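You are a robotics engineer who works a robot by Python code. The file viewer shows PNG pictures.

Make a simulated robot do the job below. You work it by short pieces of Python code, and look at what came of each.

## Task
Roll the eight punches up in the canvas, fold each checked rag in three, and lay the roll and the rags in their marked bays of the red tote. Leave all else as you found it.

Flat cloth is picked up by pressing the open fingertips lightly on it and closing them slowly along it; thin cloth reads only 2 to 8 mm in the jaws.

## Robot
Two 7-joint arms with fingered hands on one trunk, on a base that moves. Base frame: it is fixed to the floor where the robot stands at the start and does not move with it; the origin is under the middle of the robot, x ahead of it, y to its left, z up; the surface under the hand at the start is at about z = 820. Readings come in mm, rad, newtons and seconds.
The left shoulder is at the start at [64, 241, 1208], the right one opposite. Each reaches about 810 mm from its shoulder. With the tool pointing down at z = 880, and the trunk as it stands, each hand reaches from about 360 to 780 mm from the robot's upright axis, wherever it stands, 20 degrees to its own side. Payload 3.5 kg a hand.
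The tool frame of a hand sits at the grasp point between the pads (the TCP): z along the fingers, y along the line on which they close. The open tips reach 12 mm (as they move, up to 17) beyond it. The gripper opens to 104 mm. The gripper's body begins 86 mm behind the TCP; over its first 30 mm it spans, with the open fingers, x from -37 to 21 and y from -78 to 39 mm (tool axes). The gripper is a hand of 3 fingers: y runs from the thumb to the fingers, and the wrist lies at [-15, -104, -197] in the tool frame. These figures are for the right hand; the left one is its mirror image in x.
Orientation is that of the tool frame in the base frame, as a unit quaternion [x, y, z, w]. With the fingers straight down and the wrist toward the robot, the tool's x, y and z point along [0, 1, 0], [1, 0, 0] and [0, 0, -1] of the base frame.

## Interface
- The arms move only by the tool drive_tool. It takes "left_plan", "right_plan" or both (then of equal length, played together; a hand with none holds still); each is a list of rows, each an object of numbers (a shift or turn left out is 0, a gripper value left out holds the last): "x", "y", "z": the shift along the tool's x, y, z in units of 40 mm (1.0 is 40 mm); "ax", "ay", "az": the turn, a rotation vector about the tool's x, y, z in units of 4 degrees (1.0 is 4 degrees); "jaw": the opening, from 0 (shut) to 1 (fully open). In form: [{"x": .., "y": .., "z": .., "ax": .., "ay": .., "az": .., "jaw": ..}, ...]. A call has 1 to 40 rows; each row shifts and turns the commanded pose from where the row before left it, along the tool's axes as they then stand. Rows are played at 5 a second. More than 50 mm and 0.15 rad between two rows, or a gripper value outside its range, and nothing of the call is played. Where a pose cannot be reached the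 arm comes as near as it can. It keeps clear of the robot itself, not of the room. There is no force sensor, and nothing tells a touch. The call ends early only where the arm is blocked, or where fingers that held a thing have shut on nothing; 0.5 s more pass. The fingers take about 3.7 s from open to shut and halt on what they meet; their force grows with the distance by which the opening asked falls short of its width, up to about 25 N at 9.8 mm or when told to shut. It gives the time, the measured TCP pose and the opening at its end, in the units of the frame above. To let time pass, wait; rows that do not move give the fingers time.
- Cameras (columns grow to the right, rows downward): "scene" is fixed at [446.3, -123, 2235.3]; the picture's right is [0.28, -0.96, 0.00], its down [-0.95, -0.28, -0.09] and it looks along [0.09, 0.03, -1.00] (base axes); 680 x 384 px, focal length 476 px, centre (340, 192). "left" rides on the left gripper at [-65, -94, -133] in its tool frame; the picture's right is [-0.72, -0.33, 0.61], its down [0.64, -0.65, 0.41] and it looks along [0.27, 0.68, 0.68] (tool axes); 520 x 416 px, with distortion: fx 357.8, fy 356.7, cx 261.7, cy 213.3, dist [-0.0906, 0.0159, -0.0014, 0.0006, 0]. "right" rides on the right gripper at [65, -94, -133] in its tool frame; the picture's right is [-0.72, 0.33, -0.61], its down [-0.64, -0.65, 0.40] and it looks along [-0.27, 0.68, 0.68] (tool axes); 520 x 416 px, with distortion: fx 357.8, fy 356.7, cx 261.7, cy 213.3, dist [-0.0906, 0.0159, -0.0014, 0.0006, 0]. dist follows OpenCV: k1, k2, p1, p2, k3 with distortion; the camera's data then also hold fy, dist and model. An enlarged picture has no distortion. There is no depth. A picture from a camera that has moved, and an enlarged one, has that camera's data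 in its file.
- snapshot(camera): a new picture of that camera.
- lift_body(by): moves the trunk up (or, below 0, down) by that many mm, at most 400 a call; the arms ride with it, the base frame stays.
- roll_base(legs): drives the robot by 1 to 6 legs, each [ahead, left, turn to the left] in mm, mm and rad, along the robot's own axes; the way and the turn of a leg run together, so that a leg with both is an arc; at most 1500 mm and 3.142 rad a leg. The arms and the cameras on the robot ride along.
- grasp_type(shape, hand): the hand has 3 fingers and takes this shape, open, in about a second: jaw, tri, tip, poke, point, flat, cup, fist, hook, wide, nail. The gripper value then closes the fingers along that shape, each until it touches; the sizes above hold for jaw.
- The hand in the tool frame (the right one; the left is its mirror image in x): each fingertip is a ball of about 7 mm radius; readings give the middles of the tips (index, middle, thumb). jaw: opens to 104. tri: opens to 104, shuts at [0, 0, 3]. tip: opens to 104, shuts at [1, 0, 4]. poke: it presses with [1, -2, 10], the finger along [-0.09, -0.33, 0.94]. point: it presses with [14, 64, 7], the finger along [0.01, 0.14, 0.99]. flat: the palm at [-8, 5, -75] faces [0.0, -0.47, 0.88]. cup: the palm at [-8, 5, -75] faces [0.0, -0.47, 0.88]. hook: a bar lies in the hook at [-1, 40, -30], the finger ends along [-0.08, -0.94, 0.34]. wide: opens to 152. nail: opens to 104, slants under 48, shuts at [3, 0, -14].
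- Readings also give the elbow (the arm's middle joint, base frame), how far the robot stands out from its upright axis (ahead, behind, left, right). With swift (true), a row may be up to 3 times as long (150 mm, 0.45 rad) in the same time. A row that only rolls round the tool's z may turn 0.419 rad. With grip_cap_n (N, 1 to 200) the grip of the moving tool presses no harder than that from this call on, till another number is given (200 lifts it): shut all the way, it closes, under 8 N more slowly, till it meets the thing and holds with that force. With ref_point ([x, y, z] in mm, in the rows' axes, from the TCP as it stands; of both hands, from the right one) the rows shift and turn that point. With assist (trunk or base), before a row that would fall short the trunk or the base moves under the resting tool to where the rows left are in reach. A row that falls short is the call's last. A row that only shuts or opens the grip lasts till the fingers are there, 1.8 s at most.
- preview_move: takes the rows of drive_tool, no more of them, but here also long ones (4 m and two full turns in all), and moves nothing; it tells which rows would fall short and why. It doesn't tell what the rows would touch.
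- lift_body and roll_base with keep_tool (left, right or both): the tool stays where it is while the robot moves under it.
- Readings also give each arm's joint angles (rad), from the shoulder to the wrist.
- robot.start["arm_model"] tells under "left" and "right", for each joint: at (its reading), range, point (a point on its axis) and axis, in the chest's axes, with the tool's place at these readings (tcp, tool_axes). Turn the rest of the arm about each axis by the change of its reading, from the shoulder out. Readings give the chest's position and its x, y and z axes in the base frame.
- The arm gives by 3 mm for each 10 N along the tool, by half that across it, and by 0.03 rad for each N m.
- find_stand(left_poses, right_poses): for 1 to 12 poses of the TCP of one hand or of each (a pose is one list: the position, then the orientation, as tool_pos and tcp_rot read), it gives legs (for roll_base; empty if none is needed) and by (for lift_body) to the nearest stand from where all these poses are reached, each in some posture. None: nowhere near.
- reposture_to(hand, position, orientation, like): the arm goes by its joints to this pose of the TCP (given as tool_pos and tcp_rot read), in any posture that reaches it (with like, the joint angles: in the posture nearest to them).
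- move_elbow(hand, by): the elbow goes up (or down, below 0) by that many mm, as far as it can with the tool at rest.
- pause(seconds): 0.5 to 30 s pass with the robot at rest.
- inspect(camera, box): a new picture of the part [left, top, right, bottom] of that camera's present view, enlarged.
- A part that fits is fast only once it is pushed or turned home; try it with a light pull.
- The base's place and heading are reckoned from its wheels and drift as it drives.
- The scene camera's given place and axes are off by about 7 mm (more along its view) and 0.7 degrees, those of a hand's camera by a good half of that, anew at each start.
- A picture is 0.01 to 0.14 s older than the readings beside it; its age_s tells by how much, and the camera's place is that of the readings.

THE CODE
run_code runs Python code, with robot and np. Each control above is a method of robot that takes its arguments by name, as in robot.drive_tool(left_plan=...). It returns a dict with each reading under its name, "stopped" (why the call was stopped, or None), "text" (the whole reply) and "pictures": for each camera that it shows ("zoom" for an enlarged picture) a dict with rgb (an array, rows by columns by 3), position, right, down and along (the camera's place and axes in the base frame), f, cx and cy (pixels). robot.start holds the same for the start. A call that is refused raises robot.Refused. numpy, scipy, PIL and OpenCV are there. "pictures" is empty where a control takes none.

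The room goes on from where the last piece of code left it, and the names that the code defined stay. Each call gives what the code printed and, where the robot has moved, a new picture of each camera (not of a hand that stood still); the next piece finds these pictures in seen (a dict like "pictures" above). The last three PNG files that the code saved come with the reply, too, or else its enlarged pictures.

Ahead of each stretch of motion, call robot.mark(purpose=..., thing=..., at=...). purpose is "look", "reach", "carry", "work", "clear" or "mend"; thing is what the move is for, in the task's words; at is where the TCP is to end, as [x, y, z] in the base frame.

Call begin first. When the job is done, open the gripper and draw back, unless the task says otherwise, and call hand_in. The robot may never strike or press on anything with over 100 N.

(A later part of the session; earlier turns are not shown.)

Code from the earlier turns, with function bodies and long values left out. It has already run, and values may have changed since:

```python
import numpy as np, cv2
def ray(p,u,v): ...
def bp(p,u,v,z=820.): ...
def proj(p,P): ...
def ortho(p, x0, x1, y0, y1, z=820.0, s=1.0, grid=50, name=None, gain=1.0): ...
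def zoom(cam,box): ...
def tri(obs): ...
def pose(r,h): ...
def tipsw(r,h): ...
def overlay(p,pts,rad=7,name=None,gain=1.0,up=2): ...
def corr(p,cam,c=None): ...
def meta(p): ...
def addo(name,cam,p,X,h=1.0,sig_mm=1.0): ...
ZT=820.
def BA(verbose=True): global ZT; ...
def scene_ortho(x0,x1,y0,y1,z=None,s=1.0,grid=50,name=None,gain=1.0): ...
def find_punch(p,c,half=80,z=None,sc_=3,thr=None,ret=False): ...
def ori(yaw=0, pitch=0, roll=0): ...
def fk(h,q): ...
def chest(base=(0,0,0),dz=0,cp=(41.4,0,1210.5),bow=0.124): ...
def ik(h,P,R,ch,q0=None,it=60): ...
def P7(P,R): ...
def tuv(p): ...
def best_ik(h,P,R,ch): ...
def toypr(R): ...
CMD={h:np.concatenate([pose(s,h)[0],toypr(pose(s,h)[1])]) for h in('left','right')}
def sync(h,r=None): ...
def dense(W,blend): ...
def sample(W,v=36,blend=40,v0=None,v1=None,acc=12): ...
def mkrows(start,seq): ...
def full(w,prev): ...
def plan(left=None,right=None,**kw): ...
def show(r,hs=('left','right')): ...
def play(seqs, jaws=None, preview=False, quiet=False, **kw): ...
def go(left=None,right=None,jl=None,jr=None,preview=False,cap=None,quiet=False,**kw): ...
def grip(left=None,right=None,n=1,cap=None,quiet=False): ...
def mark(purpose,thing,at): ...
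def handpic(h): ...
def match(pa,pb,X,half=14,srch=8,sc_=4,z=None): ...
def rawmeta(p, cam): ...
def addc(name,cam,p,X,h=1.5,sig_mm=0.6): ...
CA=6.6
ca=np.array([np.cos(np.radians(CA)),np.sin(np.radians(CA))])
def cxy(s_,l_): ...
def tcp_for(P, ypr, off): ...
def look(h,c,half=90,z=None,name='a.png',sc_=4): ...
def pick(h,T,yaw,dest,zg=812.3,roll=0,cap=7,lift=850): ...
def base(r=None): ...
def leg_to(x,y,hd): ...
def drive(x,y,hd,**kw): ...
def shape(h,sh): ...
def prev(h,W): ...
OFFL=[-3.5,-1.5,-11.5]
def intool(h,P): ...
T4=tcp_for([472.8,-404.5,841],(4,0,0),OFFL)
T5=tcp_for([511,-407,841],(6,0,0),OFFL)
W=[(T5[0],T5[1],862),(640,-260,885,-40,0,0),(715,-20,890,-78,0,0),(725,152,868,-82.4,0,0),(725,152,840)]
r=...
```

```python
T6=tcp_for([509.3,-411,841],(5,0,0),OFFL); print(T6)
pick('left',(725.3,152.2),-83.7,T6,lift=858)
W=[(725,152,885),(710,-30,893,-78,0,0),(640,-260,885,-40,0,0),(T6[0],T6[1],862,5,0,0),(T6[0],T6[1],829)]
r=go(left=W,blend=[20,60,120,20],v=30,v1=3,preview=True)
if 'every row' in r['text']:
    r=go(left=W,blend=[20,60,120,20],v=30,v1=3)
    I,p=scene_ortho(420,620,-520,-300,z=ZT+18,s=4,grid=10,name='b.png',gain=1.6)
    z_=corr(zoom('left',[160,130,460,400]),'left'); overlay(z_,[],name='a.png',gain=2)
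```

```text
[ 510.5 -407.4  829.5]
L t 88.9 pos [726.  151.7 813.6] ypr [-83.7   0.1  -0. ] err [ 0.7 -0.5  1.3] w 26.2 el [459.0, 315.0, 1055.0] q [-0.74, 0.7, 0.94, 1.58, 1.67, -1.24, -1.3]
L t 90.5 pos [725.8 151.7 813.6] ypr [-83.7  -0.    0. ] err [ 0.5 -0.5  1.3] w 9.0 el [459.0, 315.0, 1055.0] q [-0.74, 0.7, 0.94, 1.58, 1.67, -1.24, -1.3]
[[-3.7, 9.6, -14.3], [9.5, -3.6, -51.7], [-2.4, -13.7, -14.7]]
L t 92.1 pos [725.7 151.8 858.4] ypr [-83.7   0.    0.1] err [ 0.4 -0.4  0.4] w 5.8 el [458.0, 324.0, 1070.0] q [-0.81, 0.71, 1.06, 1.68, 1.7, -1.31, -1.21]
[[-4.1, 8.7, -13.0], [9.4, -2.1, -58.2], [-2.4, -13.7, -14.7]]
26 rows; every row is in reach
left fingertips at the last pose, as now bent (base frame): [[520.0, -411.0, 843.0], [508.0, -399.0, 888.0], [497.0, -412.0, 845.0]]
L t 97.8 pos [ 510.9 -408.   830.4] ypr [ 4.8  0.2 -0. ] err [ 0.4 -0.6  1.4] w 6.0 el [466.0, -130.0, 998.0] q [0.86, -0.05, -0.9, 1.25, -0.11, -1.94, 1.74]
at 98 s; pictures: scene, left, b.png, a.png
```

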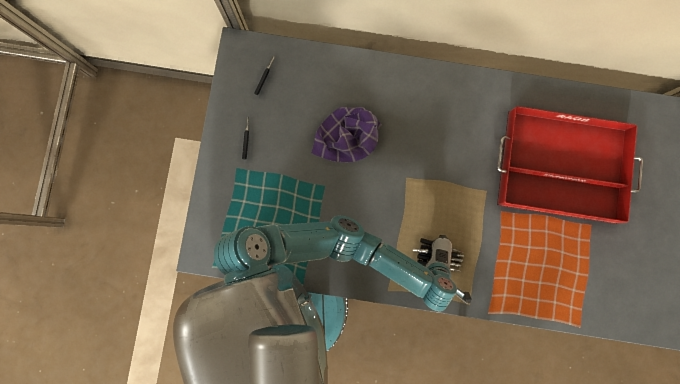

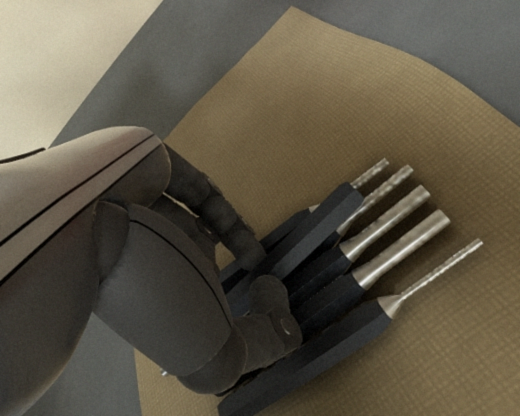

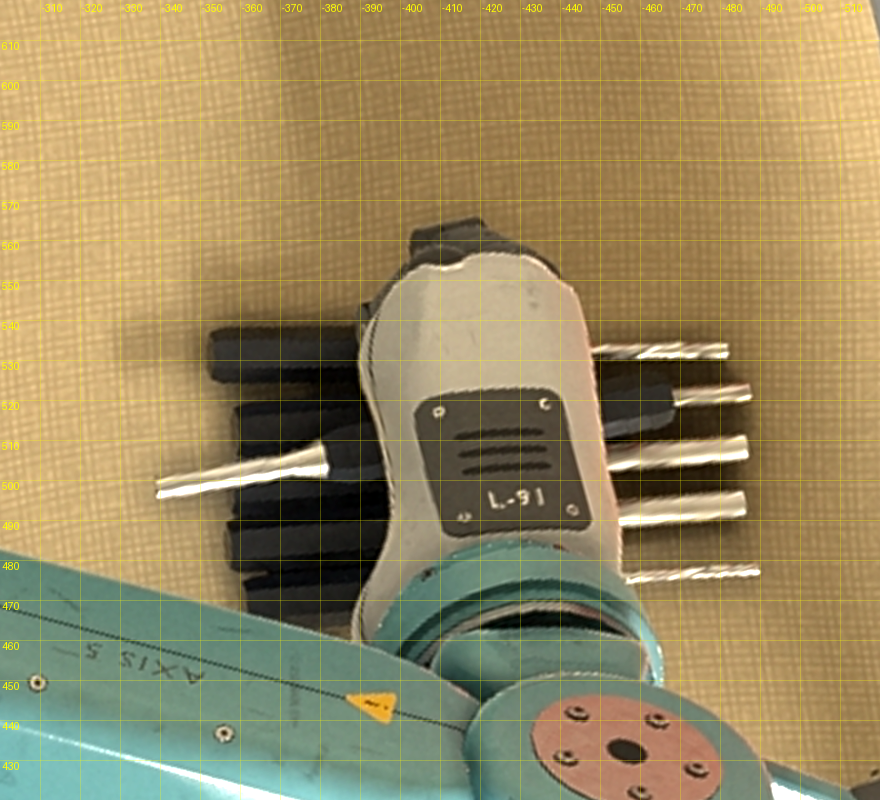

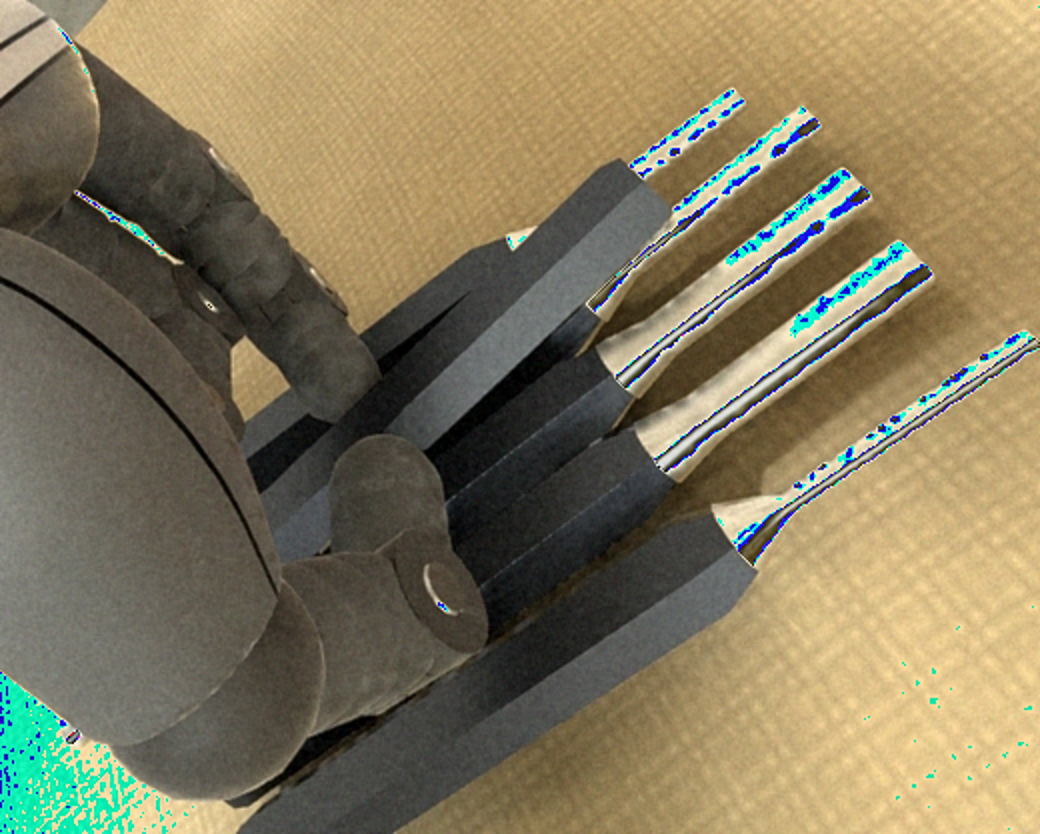

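```python
mark('clear','punch',(T6[0],T6[1],862))
q=CMD['left'].copy(); q[2]=831.5
play({'left':np.array([q,q])},{'left':{1:22}},quiet=True)
mark('reach','punch',(664,229,812))
W=[(T6[0],T6[1],862),(640,-260,885,-40,0,0),(710,-20,890,-76,0,0),(664,229,868,-77.4,0,0),(664,229,840)]
r=go(left=W,blend=[20,120,90,20],jl={3:26},preview=True)
if 'every row' in r['text']:
    r=go(left=W,blend=[20,120,90,20],jl={3:26})
    p=look('left',(655,229))
I,p=scene_ortho(420,620,-520,-300,z=ZT+14,s=4,grid=10,name='b.png',gain=1.6)
```

```text
24 rows; every row is in reach
left fingertips at the last pose, as now bent (base frame): [[667.0, 211.0, 854.0], [672.0, 234.0, 889.0], [657.0, 247.0, 856.0]]
L t 104.8 pos [664.8 228.4 841.1] ypr [-77.5   0.2   0.1] err [ 0.8 -0.6  1.1] w 25.6 el [614.0, 231.0, 1294.0] q [0.03, 1.95, -1.7, 1.71, 1.04, 0.96, 0.16]
at 105 s; pictures: scene, left, a.png, b.png
```

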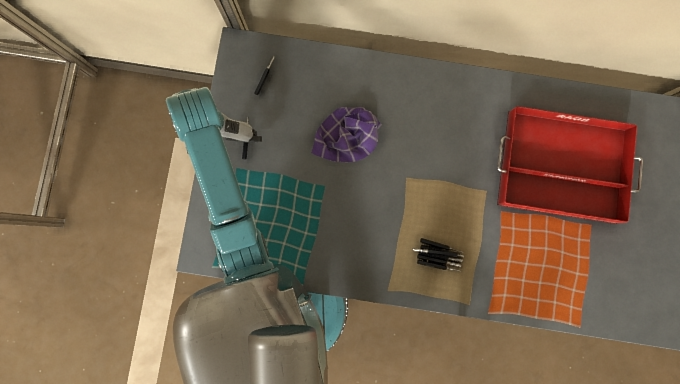

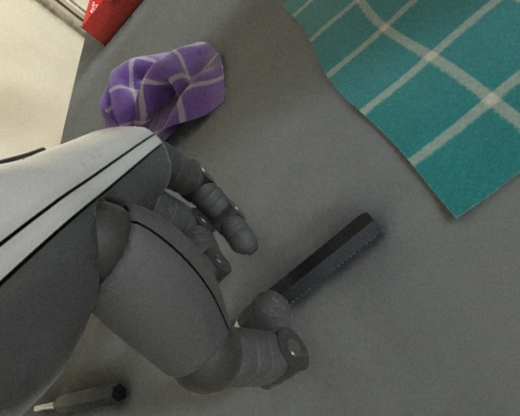

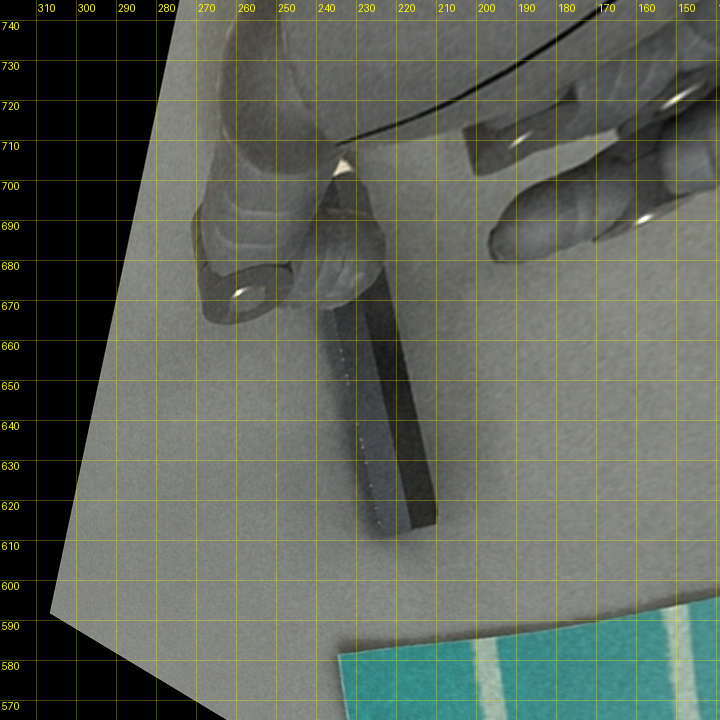

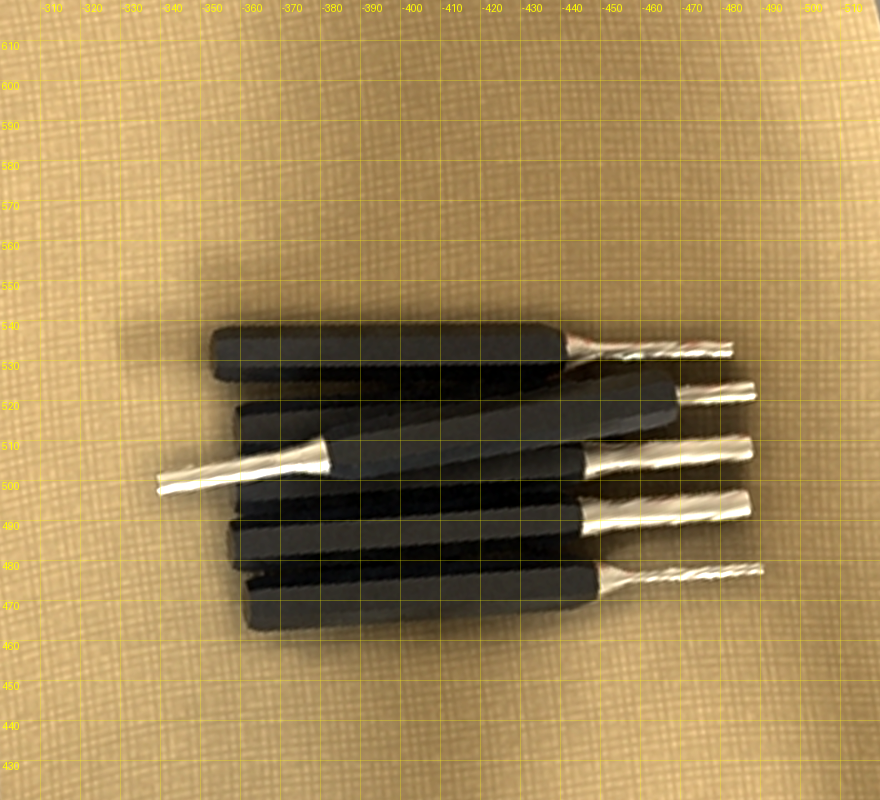

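```python
T7=tcp_for([494.5,-413,853],(6,0,0),OFFL); print(T7)
pick('left',(662.8,228.6),-78.5,T7,lift=858)
W=[(664,228,885),(710,-30,893,-76,0,0),(640,-260,885,-40,0,0),(T7[0],T7[1],870,6,0,0),(T7[0],T7[1],841.5)]
r=go(left=W,blend=[20,90,120,20],v=30,v1=3,preview=True)
```

```text
[ 495.6 -409.4  841.5]
L t 105.9 pos [663.7 227.8 813.3] ypr [-78.3   0.4   0.1] err [ 0.9 -0.8  1. ] w 25.8 el [618.0, 237.0, 1269.0] q [0.04, 1.87, -1.7, 1.65, 1.05, 0.94, 0.14]
L t 107.4 pos [663.4 228.3 812.9] ypr [-78.3   0.2   0.1] err [ 0.6 -0.3  0.6] w 9.8 el [618.0, 237.0, 1269.0] q [0.04, 1.87, -1.7, 1.65, 1.05, 0.94, 0.14]
[[-2.9, 10.0, -14.1], [7.5, -2.6, -52.3], [-2.9, -12.6, -15.3]]
L t 109.0 pos [663.5 228.3 858.4] ypr [-78.3   0.2   0.1] err [ 0.7 -0.3  0.4] w 7.6 el [612.0, 226.0, 1310.0] q [0.02, 2.0, -1.7, 1.74, 1.02, 0.97, 0.17]
[[-2.9, 10.0, -14.1], [7.9, -3.3, -58.8], [-3.6, -13.6, -14.5]]
28 rows; every row is in reach
left fingertips at the last pose, as now bent (base frame): [[507.0, -411.0, 856.0], [493.0, -402.0, 900.0], [484.0, -414.0, 857.0]]
at 109 s; pictures: scene, left
```

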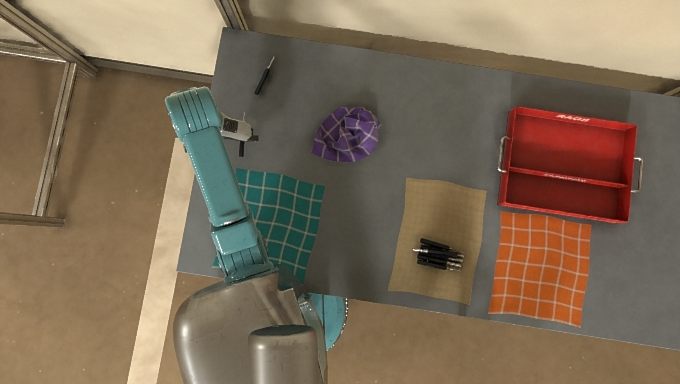

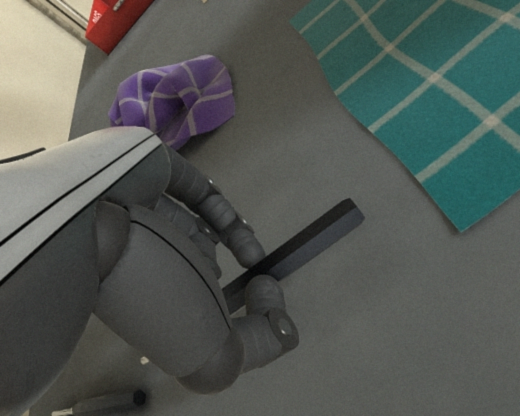

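```python
r=go(left=W,blend=[20,90,120,20],v=30,v1=3)
I,p=scene_ortho(420,620,-520,-300,z=ZT+26,s=4,grid=10,name='b.png',gain=1.6)
z_=corr(zoom('left',[160,130,460,400]),'left'); overlay(z_,[],name='a.png',gain=1.8)
```

```text
L t 115.2 pos [ 496.3 -410.   842.1] ypr [ 6.   0.2 -0.1] err [ 0.7 -0.6  0.6] w 6.4 el [510.0, -153.0, 1053.1] q [1.13, 0.04, -1.33, 1.26, 0.42, -1.94, 2.1]
at 115 s; pictures: scene, left, b.png, a.png
```

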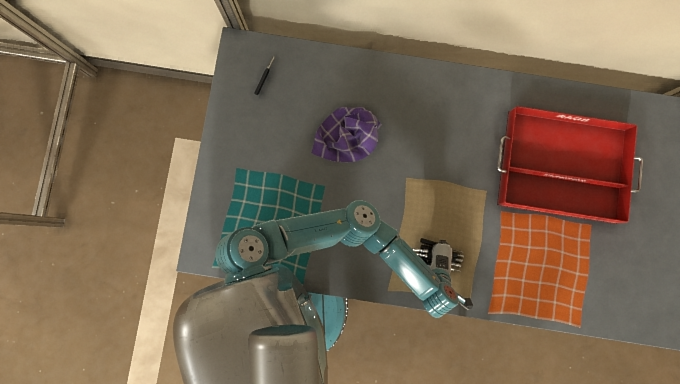

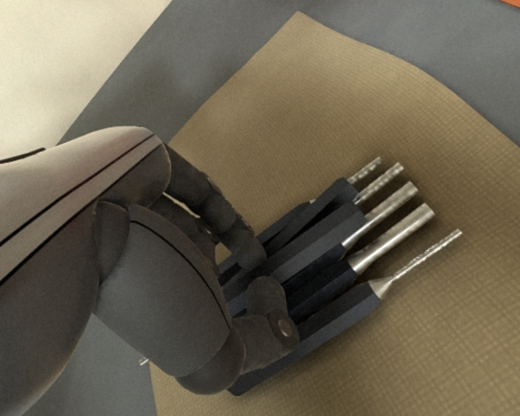

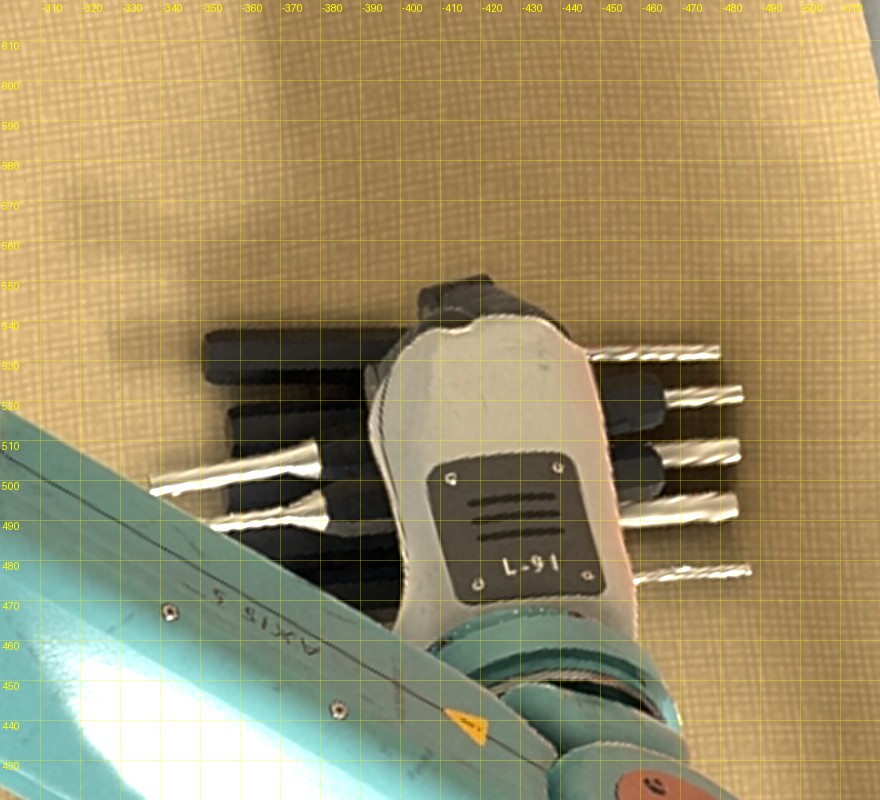

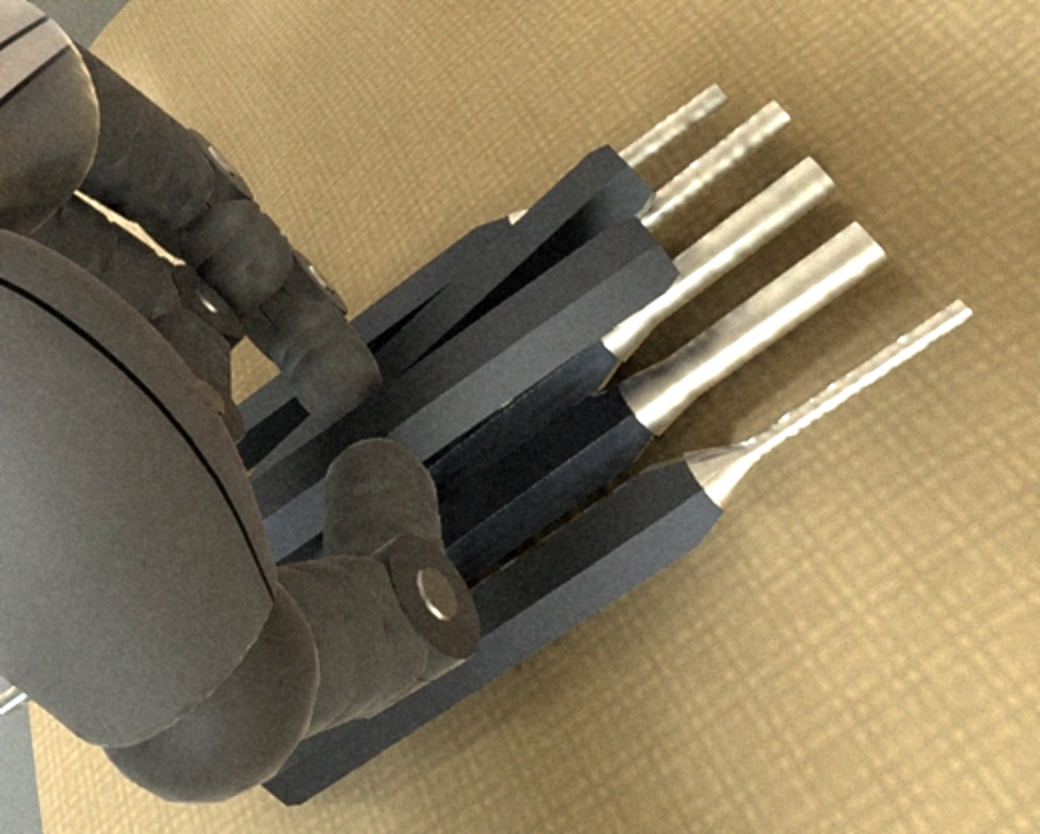

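```python
mark('clear','punch',(T7[0],T7[1],872))
q=CMD['left'].copy(); q[2]=842.5
play({'left':np.array([q,q])},{'left':{1:22}},quiet=True)
for roll in(0,5,8,12):
    T=tcp_for([866,239.3,826.6],(-95,0,roll),[-3.5,0,-14]); T[2]=812.5+0.0
    W=[(T7[0],T7[1],872),(640,-260,885,-40,0,0),(760,-20,895,-80,0,roll/2),(T[0]-6,T[1],866,-95,0,roll),(T[0],T[1],840),(T[0],T[1],812)]
    print(roll,T); r=go(left=W,blend=[20,120,90,20,10],jl={3:26},preview=True)
I,p=scene_ortho(420,620,-520,-300,z=ZT+16,s=4,grid=10,name='b.png',gain=1.6)
```

```text
0 [869.5 239.  812.5]
27 rows; left hand would fall short: row 23, 24, 25, 26, 27 (row 23: joint 3, 5 at its end (1 is at the shoulder); short by 18.0 mm and 0.017 rad; the last pose is in reach with the trunk moved by -200.0 mm; with assist the robot looks for a place from which the rows are in reach)
left fingertips at the last pose, as now bent (base frame): [[867.0, 221.0, 826.0], [879.0, 242.0, 862.0], [869.0, 258.0, 828.0]]
5 [870.7 238.9 812.5]
27 rows; left hand would fall short: row 24, 25, 26, 27 (row 24: joint 3, 5 at its end (1 is at the shoulder); short by 28.0 mm and 0.017 rad; the last pose is in reach with the trunk moved by -100.0 mm; with assist the robot looks for a place from which the rows are in reach)
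left fingertips at the last pose, as now bent (base frame): [[867.0, 221.0, 826.0], [876.0, 242.0, 863.0], [869.0, 258.0, 828.0]]
8 [871.4 238.8 812.5]
27 rows; left hand would fall short: row 24, 27 (row 24: joint 3, 5 at its end (1 is at the shoulder); short by 19.0 mm and 0.017 rad; the last pose is in reach with the trunk moved by -50.0 mm; with assist the robot looks for a place from which the rows are in reach)
left fingertips at the last pose, as now bent (base frame): [[867.0, 221.0, 826.0], [875.0, 243.0, 863.0], [869.0, 258.0, 828.0]]
12 [872.3 238.7 812.5]
27 rows; left hand would fall short: row 25, 26 (row 25: joint 1, 3 at its end (1 is at the shoulder); short by 5.0 mm and 0.0 rad; the last pose is in reach with the trunk moved by -50.0 mm; with assist the robot looks for a place from which the rows are in reach)
left fingertips at the last pose, as now bent (base frame): [[867.0, 221.0, 825.0], [872.0, 243.0, 863.0], [869.0, 258.0, 827.0]]
at 117 s; pictures: scene, left, b.png
```

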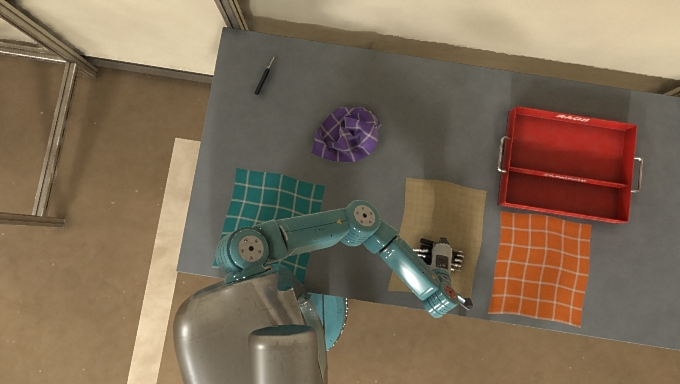

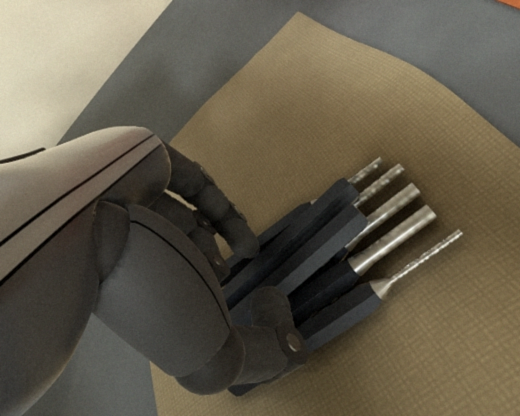

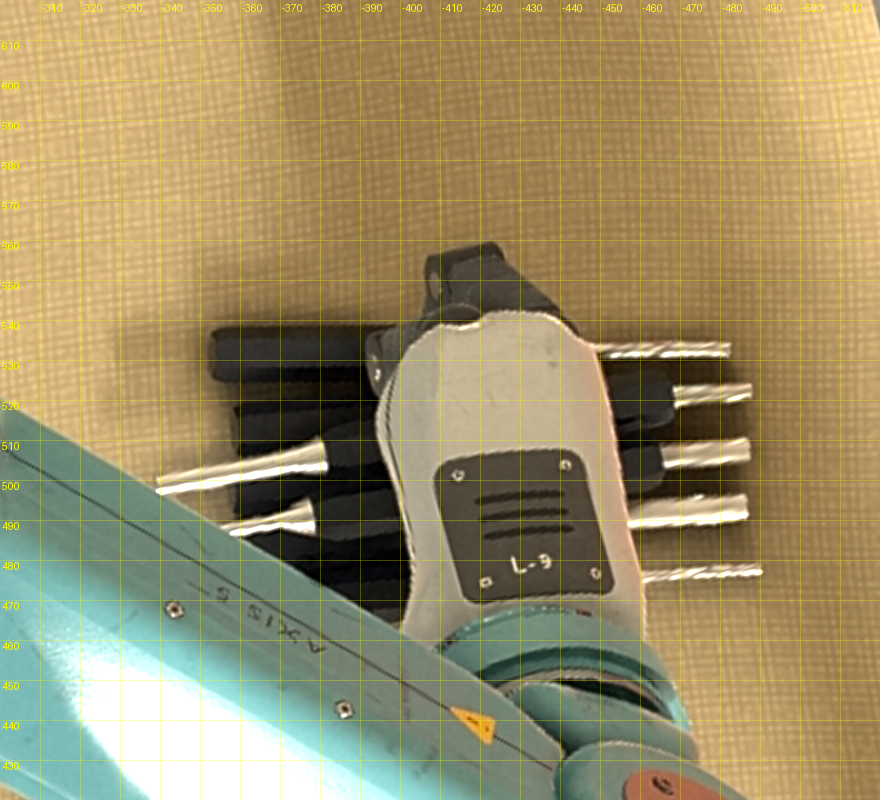

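```python
mark('reach','punch',(871,239,812))
W=[(T7[0],T7[1],872),(640,-260,885,-40,0,0),(760,-20,895,-80,0,3),(826,230,866,-96,0,6)]
r=go(left=W,blend=[20,120,120],jl={3:26},preview=True)
if 'every row' in r['text']:
    r=go(left=W,blend=[20,120,120],jl={3:26})
    r=drive(178,-7,-55)
    p=look('left',(855,240))
I,p=scene_ortho(420,620,-520,-300,z=ZT+16,s=4,grid=10,name='b.png',gain=1.6)
```

```text
25 rows; every row is in reach
left fingertips at the last pose, as now bent (base frame): [[822.0, 212.0, 880.0], [831.0, 233.0, 917.0], [824.0, 249.0, 882.0]]
L t 122.3 pos [826.9 229.4 867.3] ypr [-95.9   0.2   6. ] err [ 0.9 -0.6  1.3] w 25.2 el [579.0, 288.0, 1174.0] q [1.93, 1.87, -2.31, 0.87, 2.56, -1.26, -2.05]
base [179.9  -8.8 -55.2] uv [-99.5 207.5] chest [205.6, -44.5, 1211.6]
L t 123.6 pos [867.4 239.1 867.7] ypr [-95.8   0.2   6. ] err [0. 0. 0.] w 25.2 el [620.0, 298.0, 1174.0] q [1.93, 1.87, -2.31, 0.88, 2.56, -1.25, -2.05]
R t 123.6 pos [ 146.5 -605.3  920.2] ypr [-48.4   0.1  -0. ] err [0. 0. 0.] w 25.6 el [-162.1, -386.0, 1056.0] q [0.26, 1.03, -0.11, 2.04, 0.87, -1.23, 0.36]
at 124 s; pictures: scene, right, left, a.png, b.png
```

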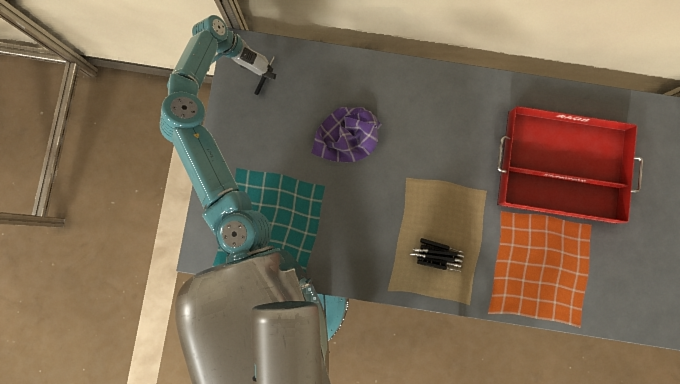

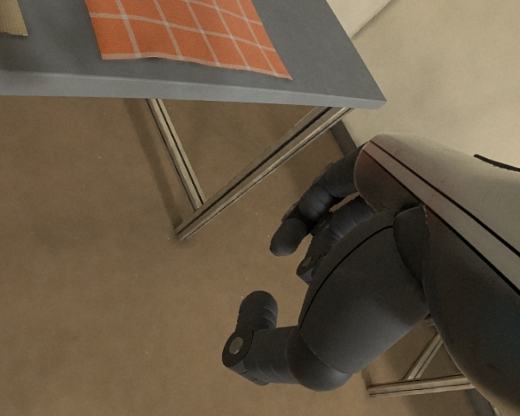

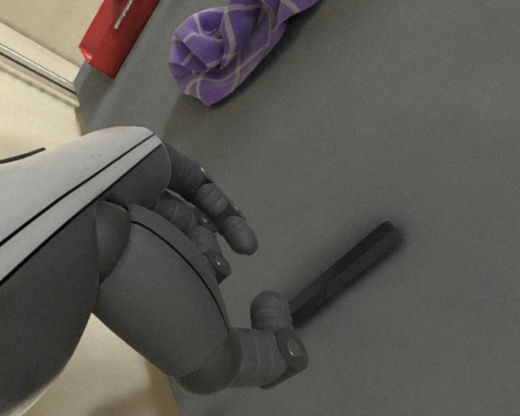

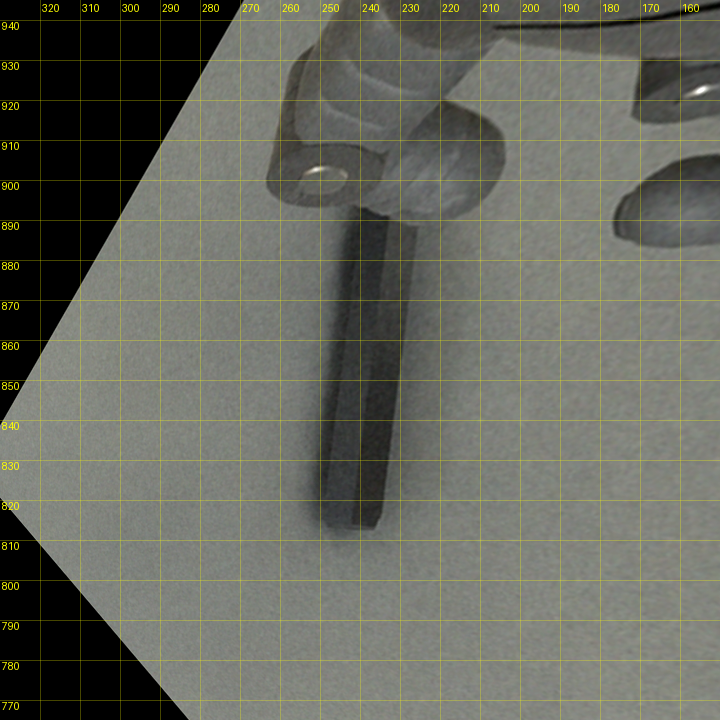

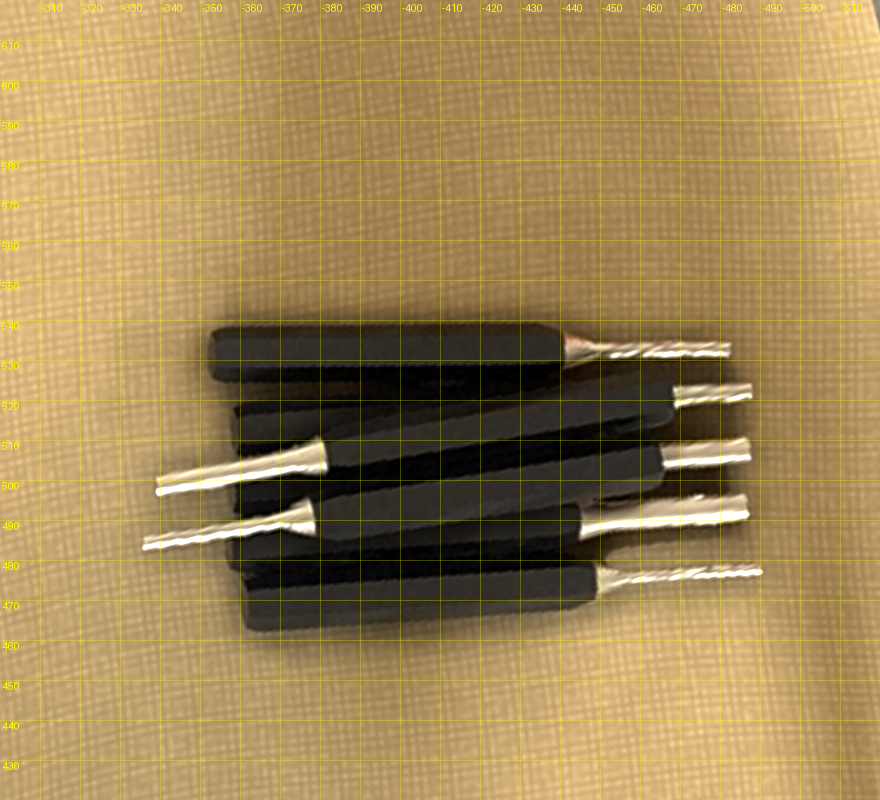

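```python
T8=tcp_for([481,-416,853],(6,0,4),OFFL); print(T8)
r=go(left=[(866.8,237,828,-96.3,0,4),(866.8,237,812)],preview=True)
if 'every row' in r['text']:
    pick('left',(866.8,237),-96.3,T8,zg=812.0,roll=4,lift=852)
    W=[(850,225,885),(770,-20,895,-80,0,4),(660,-260,885,-40,0,4),(T8[0],T8[1],870,6,0,4),(T8[0],T8[1],841.5)]
    r=go(left=W,blend=[20,90,120,20],v=30,v1=3,preview=True)
```

```text
[ 482.  -411.6  841.8]
4 rows; every row is in reach
left fingertips at the last pose, as now bent (base frame): [[862.0, 217.0, 824.0], [873.0, 240.0, 860.0], [866.0, 258.0, 826.0]]
L t 125.0 pos [867.2 236.1 813.6] ypr [-96.3   0.2   3.9] err [ 0.4 -0.9  1.6] w 25.6 el [626.0, 263.0, 1095.0] q [2.79, 2.02, -2.55, 0.6, 1.93, -1.48, -2.02]
L t 126.5 pos [867.4 236.4 812.8] ypr [-96.2   0.2   3.9] err [ 0.6 -0.6  0.8] w 11.6 el [626.0, 263.0, 1095.0] q [2.79, 2.02, -2.56, 0.6, 1.93, -1.47, -2.02]
[[-4.4, 11.2, -15.4], [9.2, -3.7, -51.6], [-3.3, -13.5, -15.5]]
L t 128.3 pos [867.7 236.9 852.2] ypr [-96.2   0.2   4. ] err [ 0.9 -0.1  0.2] w 7.6 el [613.0, 285.0, 1112.0] q [2.56, 2.01, -2.33, 0.78, 1.94, -1.49, -1.9]
[[-4.0, 10.3, -14.6], [9.0, -2.9, -57.4], [-2.3, -12.8, -15.1]]
30 rows; every row is in reach
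left fingertips at the last pose, as now bent (base frame): [[492.0, -415.0, 855.0], [478.0, -407.0, 900.0], [469.0, -417.0, 856.0]]
at 128 s; pictures: scene, left
```

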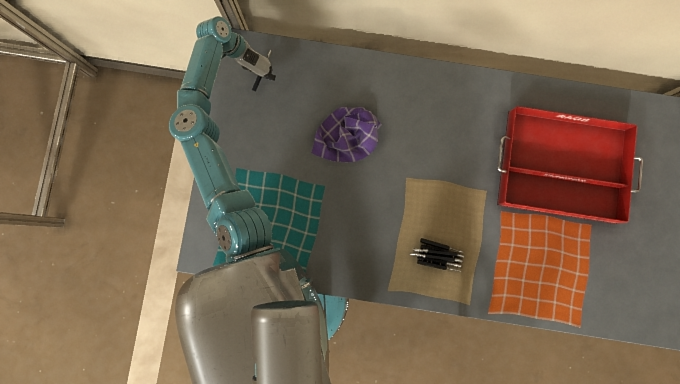

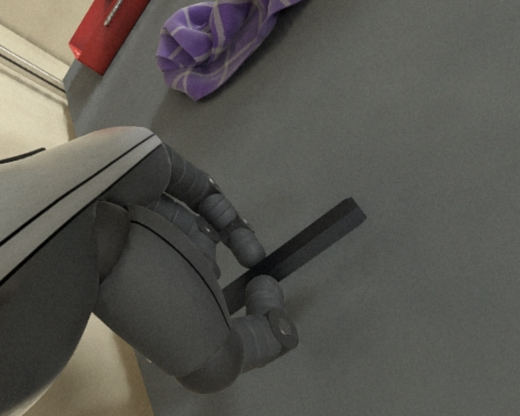

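```python
r=go(left=W,blend=[20,90,120,20],v=30,v1=3)
I,p=scene_ortho(420,620,-520,-300,z=ZT+26,s=4,grid=10,name='b.png',gain=1.6)
z_=corr(zoom('left',[160,130,460,400]),'left'); overlay(z_,[],name='a.png',gain=1.8)
```

```text
L t 134.6 pos [ 481.4 -411.1  841.9] ypr [ 5.8 -0.   4. ] err [-0.6  0.5  0.4] w 6.8 el [519.0, -191.0, 1113.0] q [1.38, -0.13, -1.73, 1.08, 0.92, -1.82, 2.3]
at 135 s; pictures: scene, left, b.png, a.png
```

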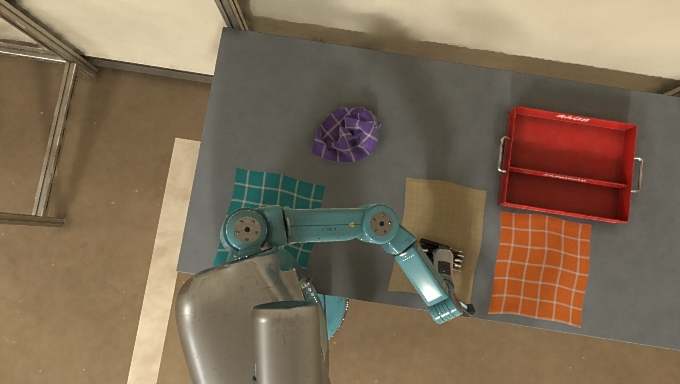

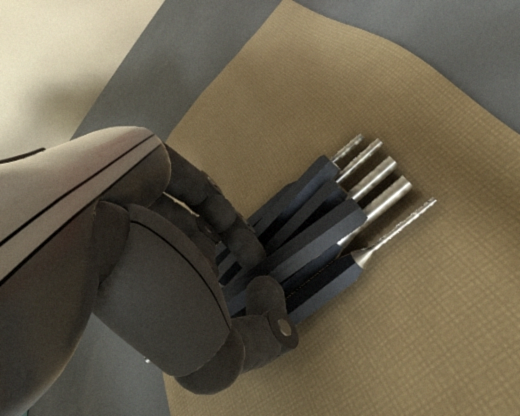

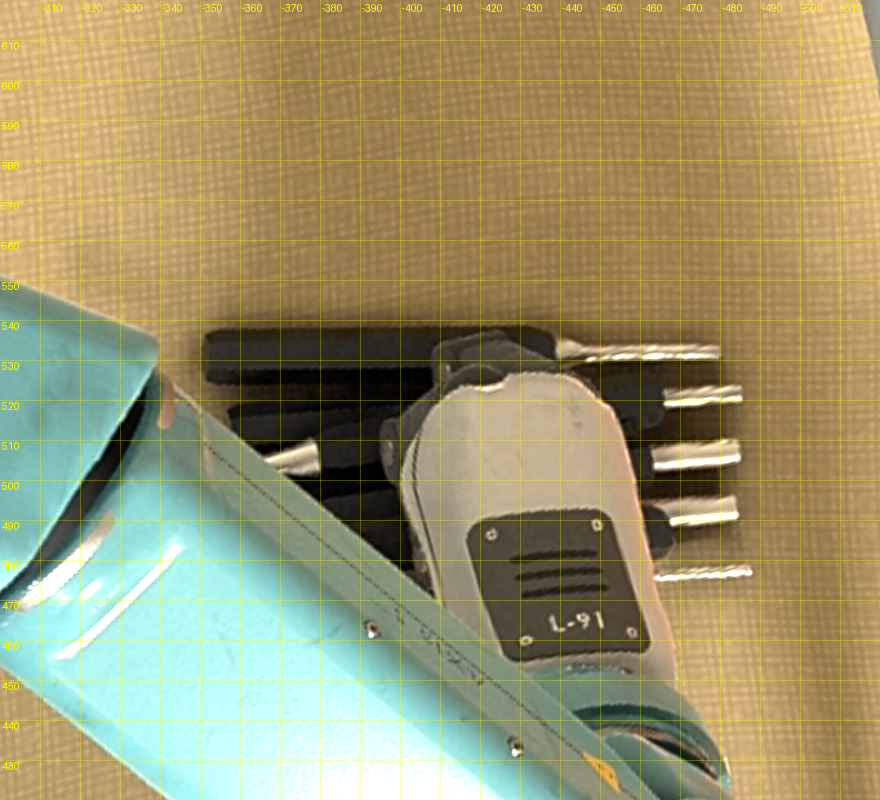

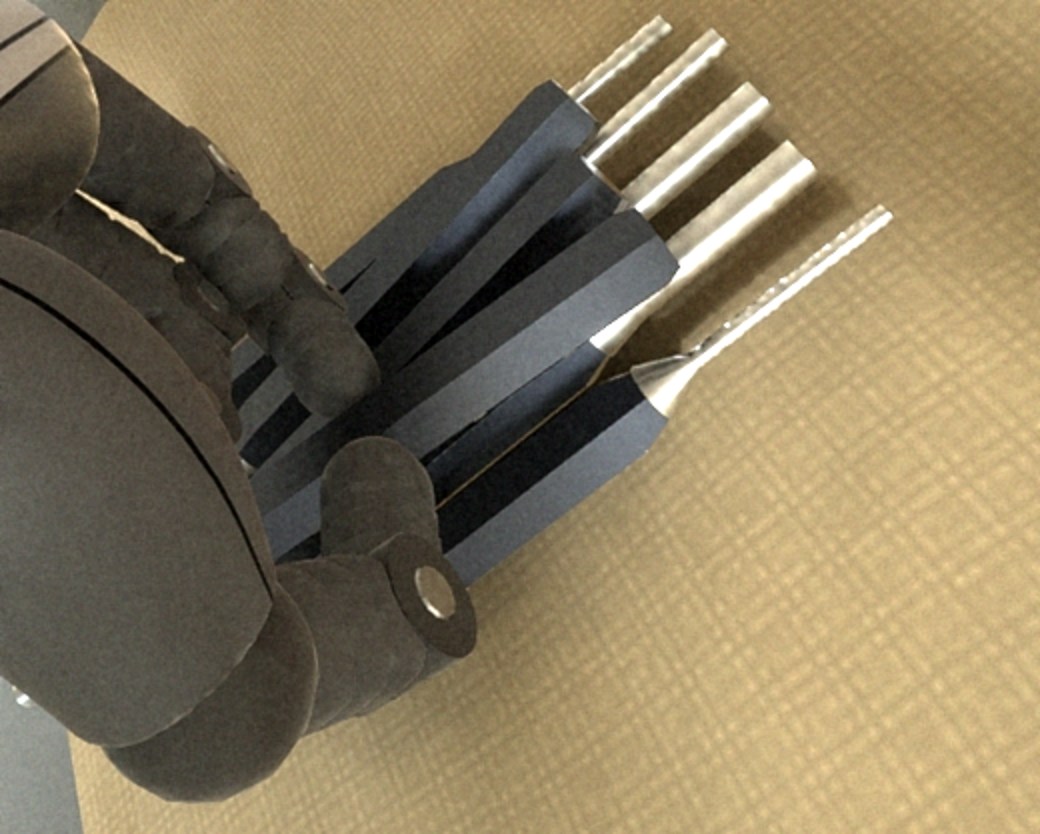

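```python
mark('clear','punch',(500,-380,920))
q=CMD['left'].copy(); q[2]=842.5
play({'left':np.array([q,q])},{'left':{1:22}},quiet=True)
go(left=[(482,-412,875),(520,-350,920,-45,0,0)],blend=30)
mark('reach','canvas',(395,-345,835))
r=drive(39,-465,6.6)
I,p=scene_ortho(330,780,-600,-220,s=2.4,grid=20,name='a.png',gain=1.2)
```

```text
L t 138.7 pos [ 519.5 -349.7  920.4] ypr [-45.1   0.2  -0.1] err [-0.5  0.3  0.4] w 21.2 el [666.0, -89.0, 1177.0] q [1.6, 0.47, -1.79, 2.02, 0.74, -1.52, 1.84]
base [  39.  -466.2    6.5] uv [-304.2 -225.1] chest [84.3, -458.8, 1212.5]
L t 142.1 pos [ 502.4 -328.1  920. ] ypr [16.5  0.2 -0.1] err [0. 0. 0.] w 21.2 el [342.0, -75.0, 1177.0] q [1.6, 0.47, -1.79, 2.02, 0.74, -1.52, 1.84]
R t 142.1 pos [ 549.7 -777.4  920.2] ypr [13.2  0.1 -0.1] err [0. 0. 0.] w 25.6 el [210.0, -944.0, 1057.0] q [0.26, 1.03, -0.12, 2.04, 0.87, -1.23, 0.36]
at 142 s; pictures: scene, right, left, a.png
```

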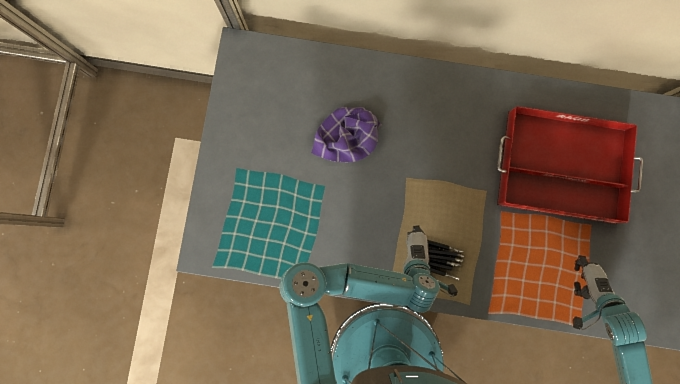

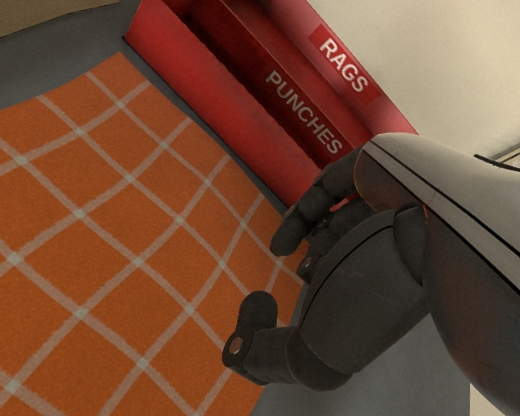

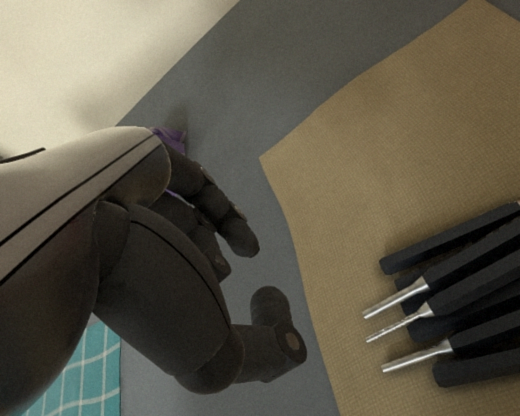

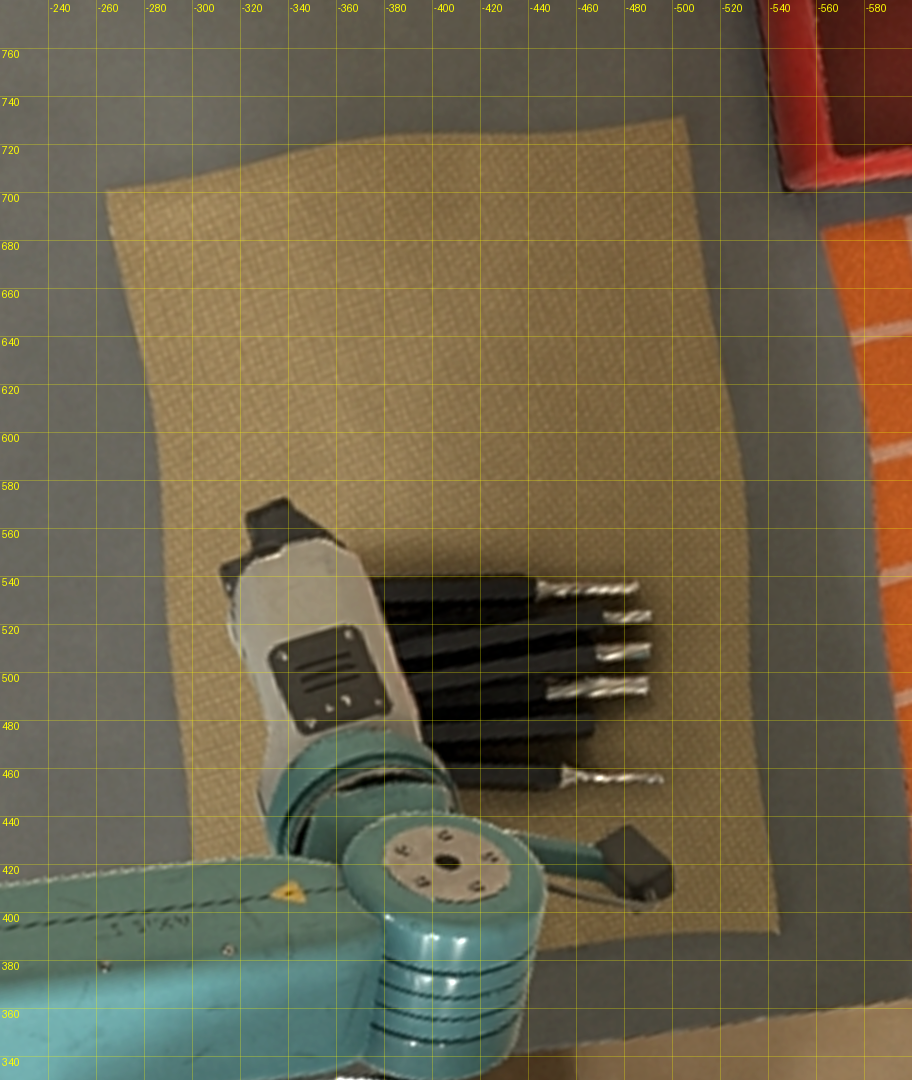

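```python
shape('left','jaw'); shape('right','jaw')
pL=np.array([377.5,-358])+ca*25; pR=np.array([390.7,-493])+ca*25; print(pL,pR)
mark('reach','canvas',(pL[0],pL[1],832))
WL=[(pL[0]+15,pL[1]+8,890,CA-20,0,0),(pL[0],pL[1],858)]; WR=[(pR[0]+15,pR[1]-25,890,CA+20,0,0),(pR[0],pR[1],858)]
r=go(left=WL,right=WR,jl=28,jr=28,preview=True,v=28)
if 'every row' in r['text']:
    r=go(left=WL,right=WR,jl=28,jr=28,v=28)
    pl_=corr(robot.snapshot(camera='left')['pictures']['left'],'left'); pr_=corr(robot.snapshot(camera='right')['pictures']['right'],'right')
    ortho(pl_,330,780,-600,-220,z=ZT+2,s=2.4,grid=20,name='a.png',gain=1.3); ortho(pr_,330,780,-600,-220,z=ZT+2,s=2.4,grid=20,name='b.png',gain=1.3)
    I,p=scene_ortho(330,780,-600,-220,s=2.4,grid=20,name='c.png',gain=1.2)
```

```text
[ 402.3 -355.1] [ 415.5 -490.1]
14 rows; every row is in reach
left fingertips at the last pose, as now bent (base frame): [[456.0, -374.0, 855.0], [462.0, -358.0, 854.0], [345.0, -341.0, 856.0]]
right fingertips at the last pose, as now bent (base frame): [[464.0, -460.0, 854.0], [467.0, -476.0, 854.0], [363.0, -515.0, 856.0]]
L t 147.2 pos [ 401.8 -355.1  858. ] ypr [-13.4  -0.    0.2] err [-0.5  0.   0. ] w 27.4 el [320.0, -51.0, 1142.0] q [1.48, 0.56, -2.0, 2.29, 0.39, -1.31, 1.67]
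R t 147.2 pos [ 415.8 -489.5  858. ] ypr [26.7  0.1 -0.1] err [0.3 0.6 0. ] w 27.6 el [234.0, -787.0, 941.0] q [0.38, 0.42, -0.87, 2.3, 0.1, -1.59, 0.66]
at 147 s; pictures: scene, right, left, a.png, b.png, c.png
```

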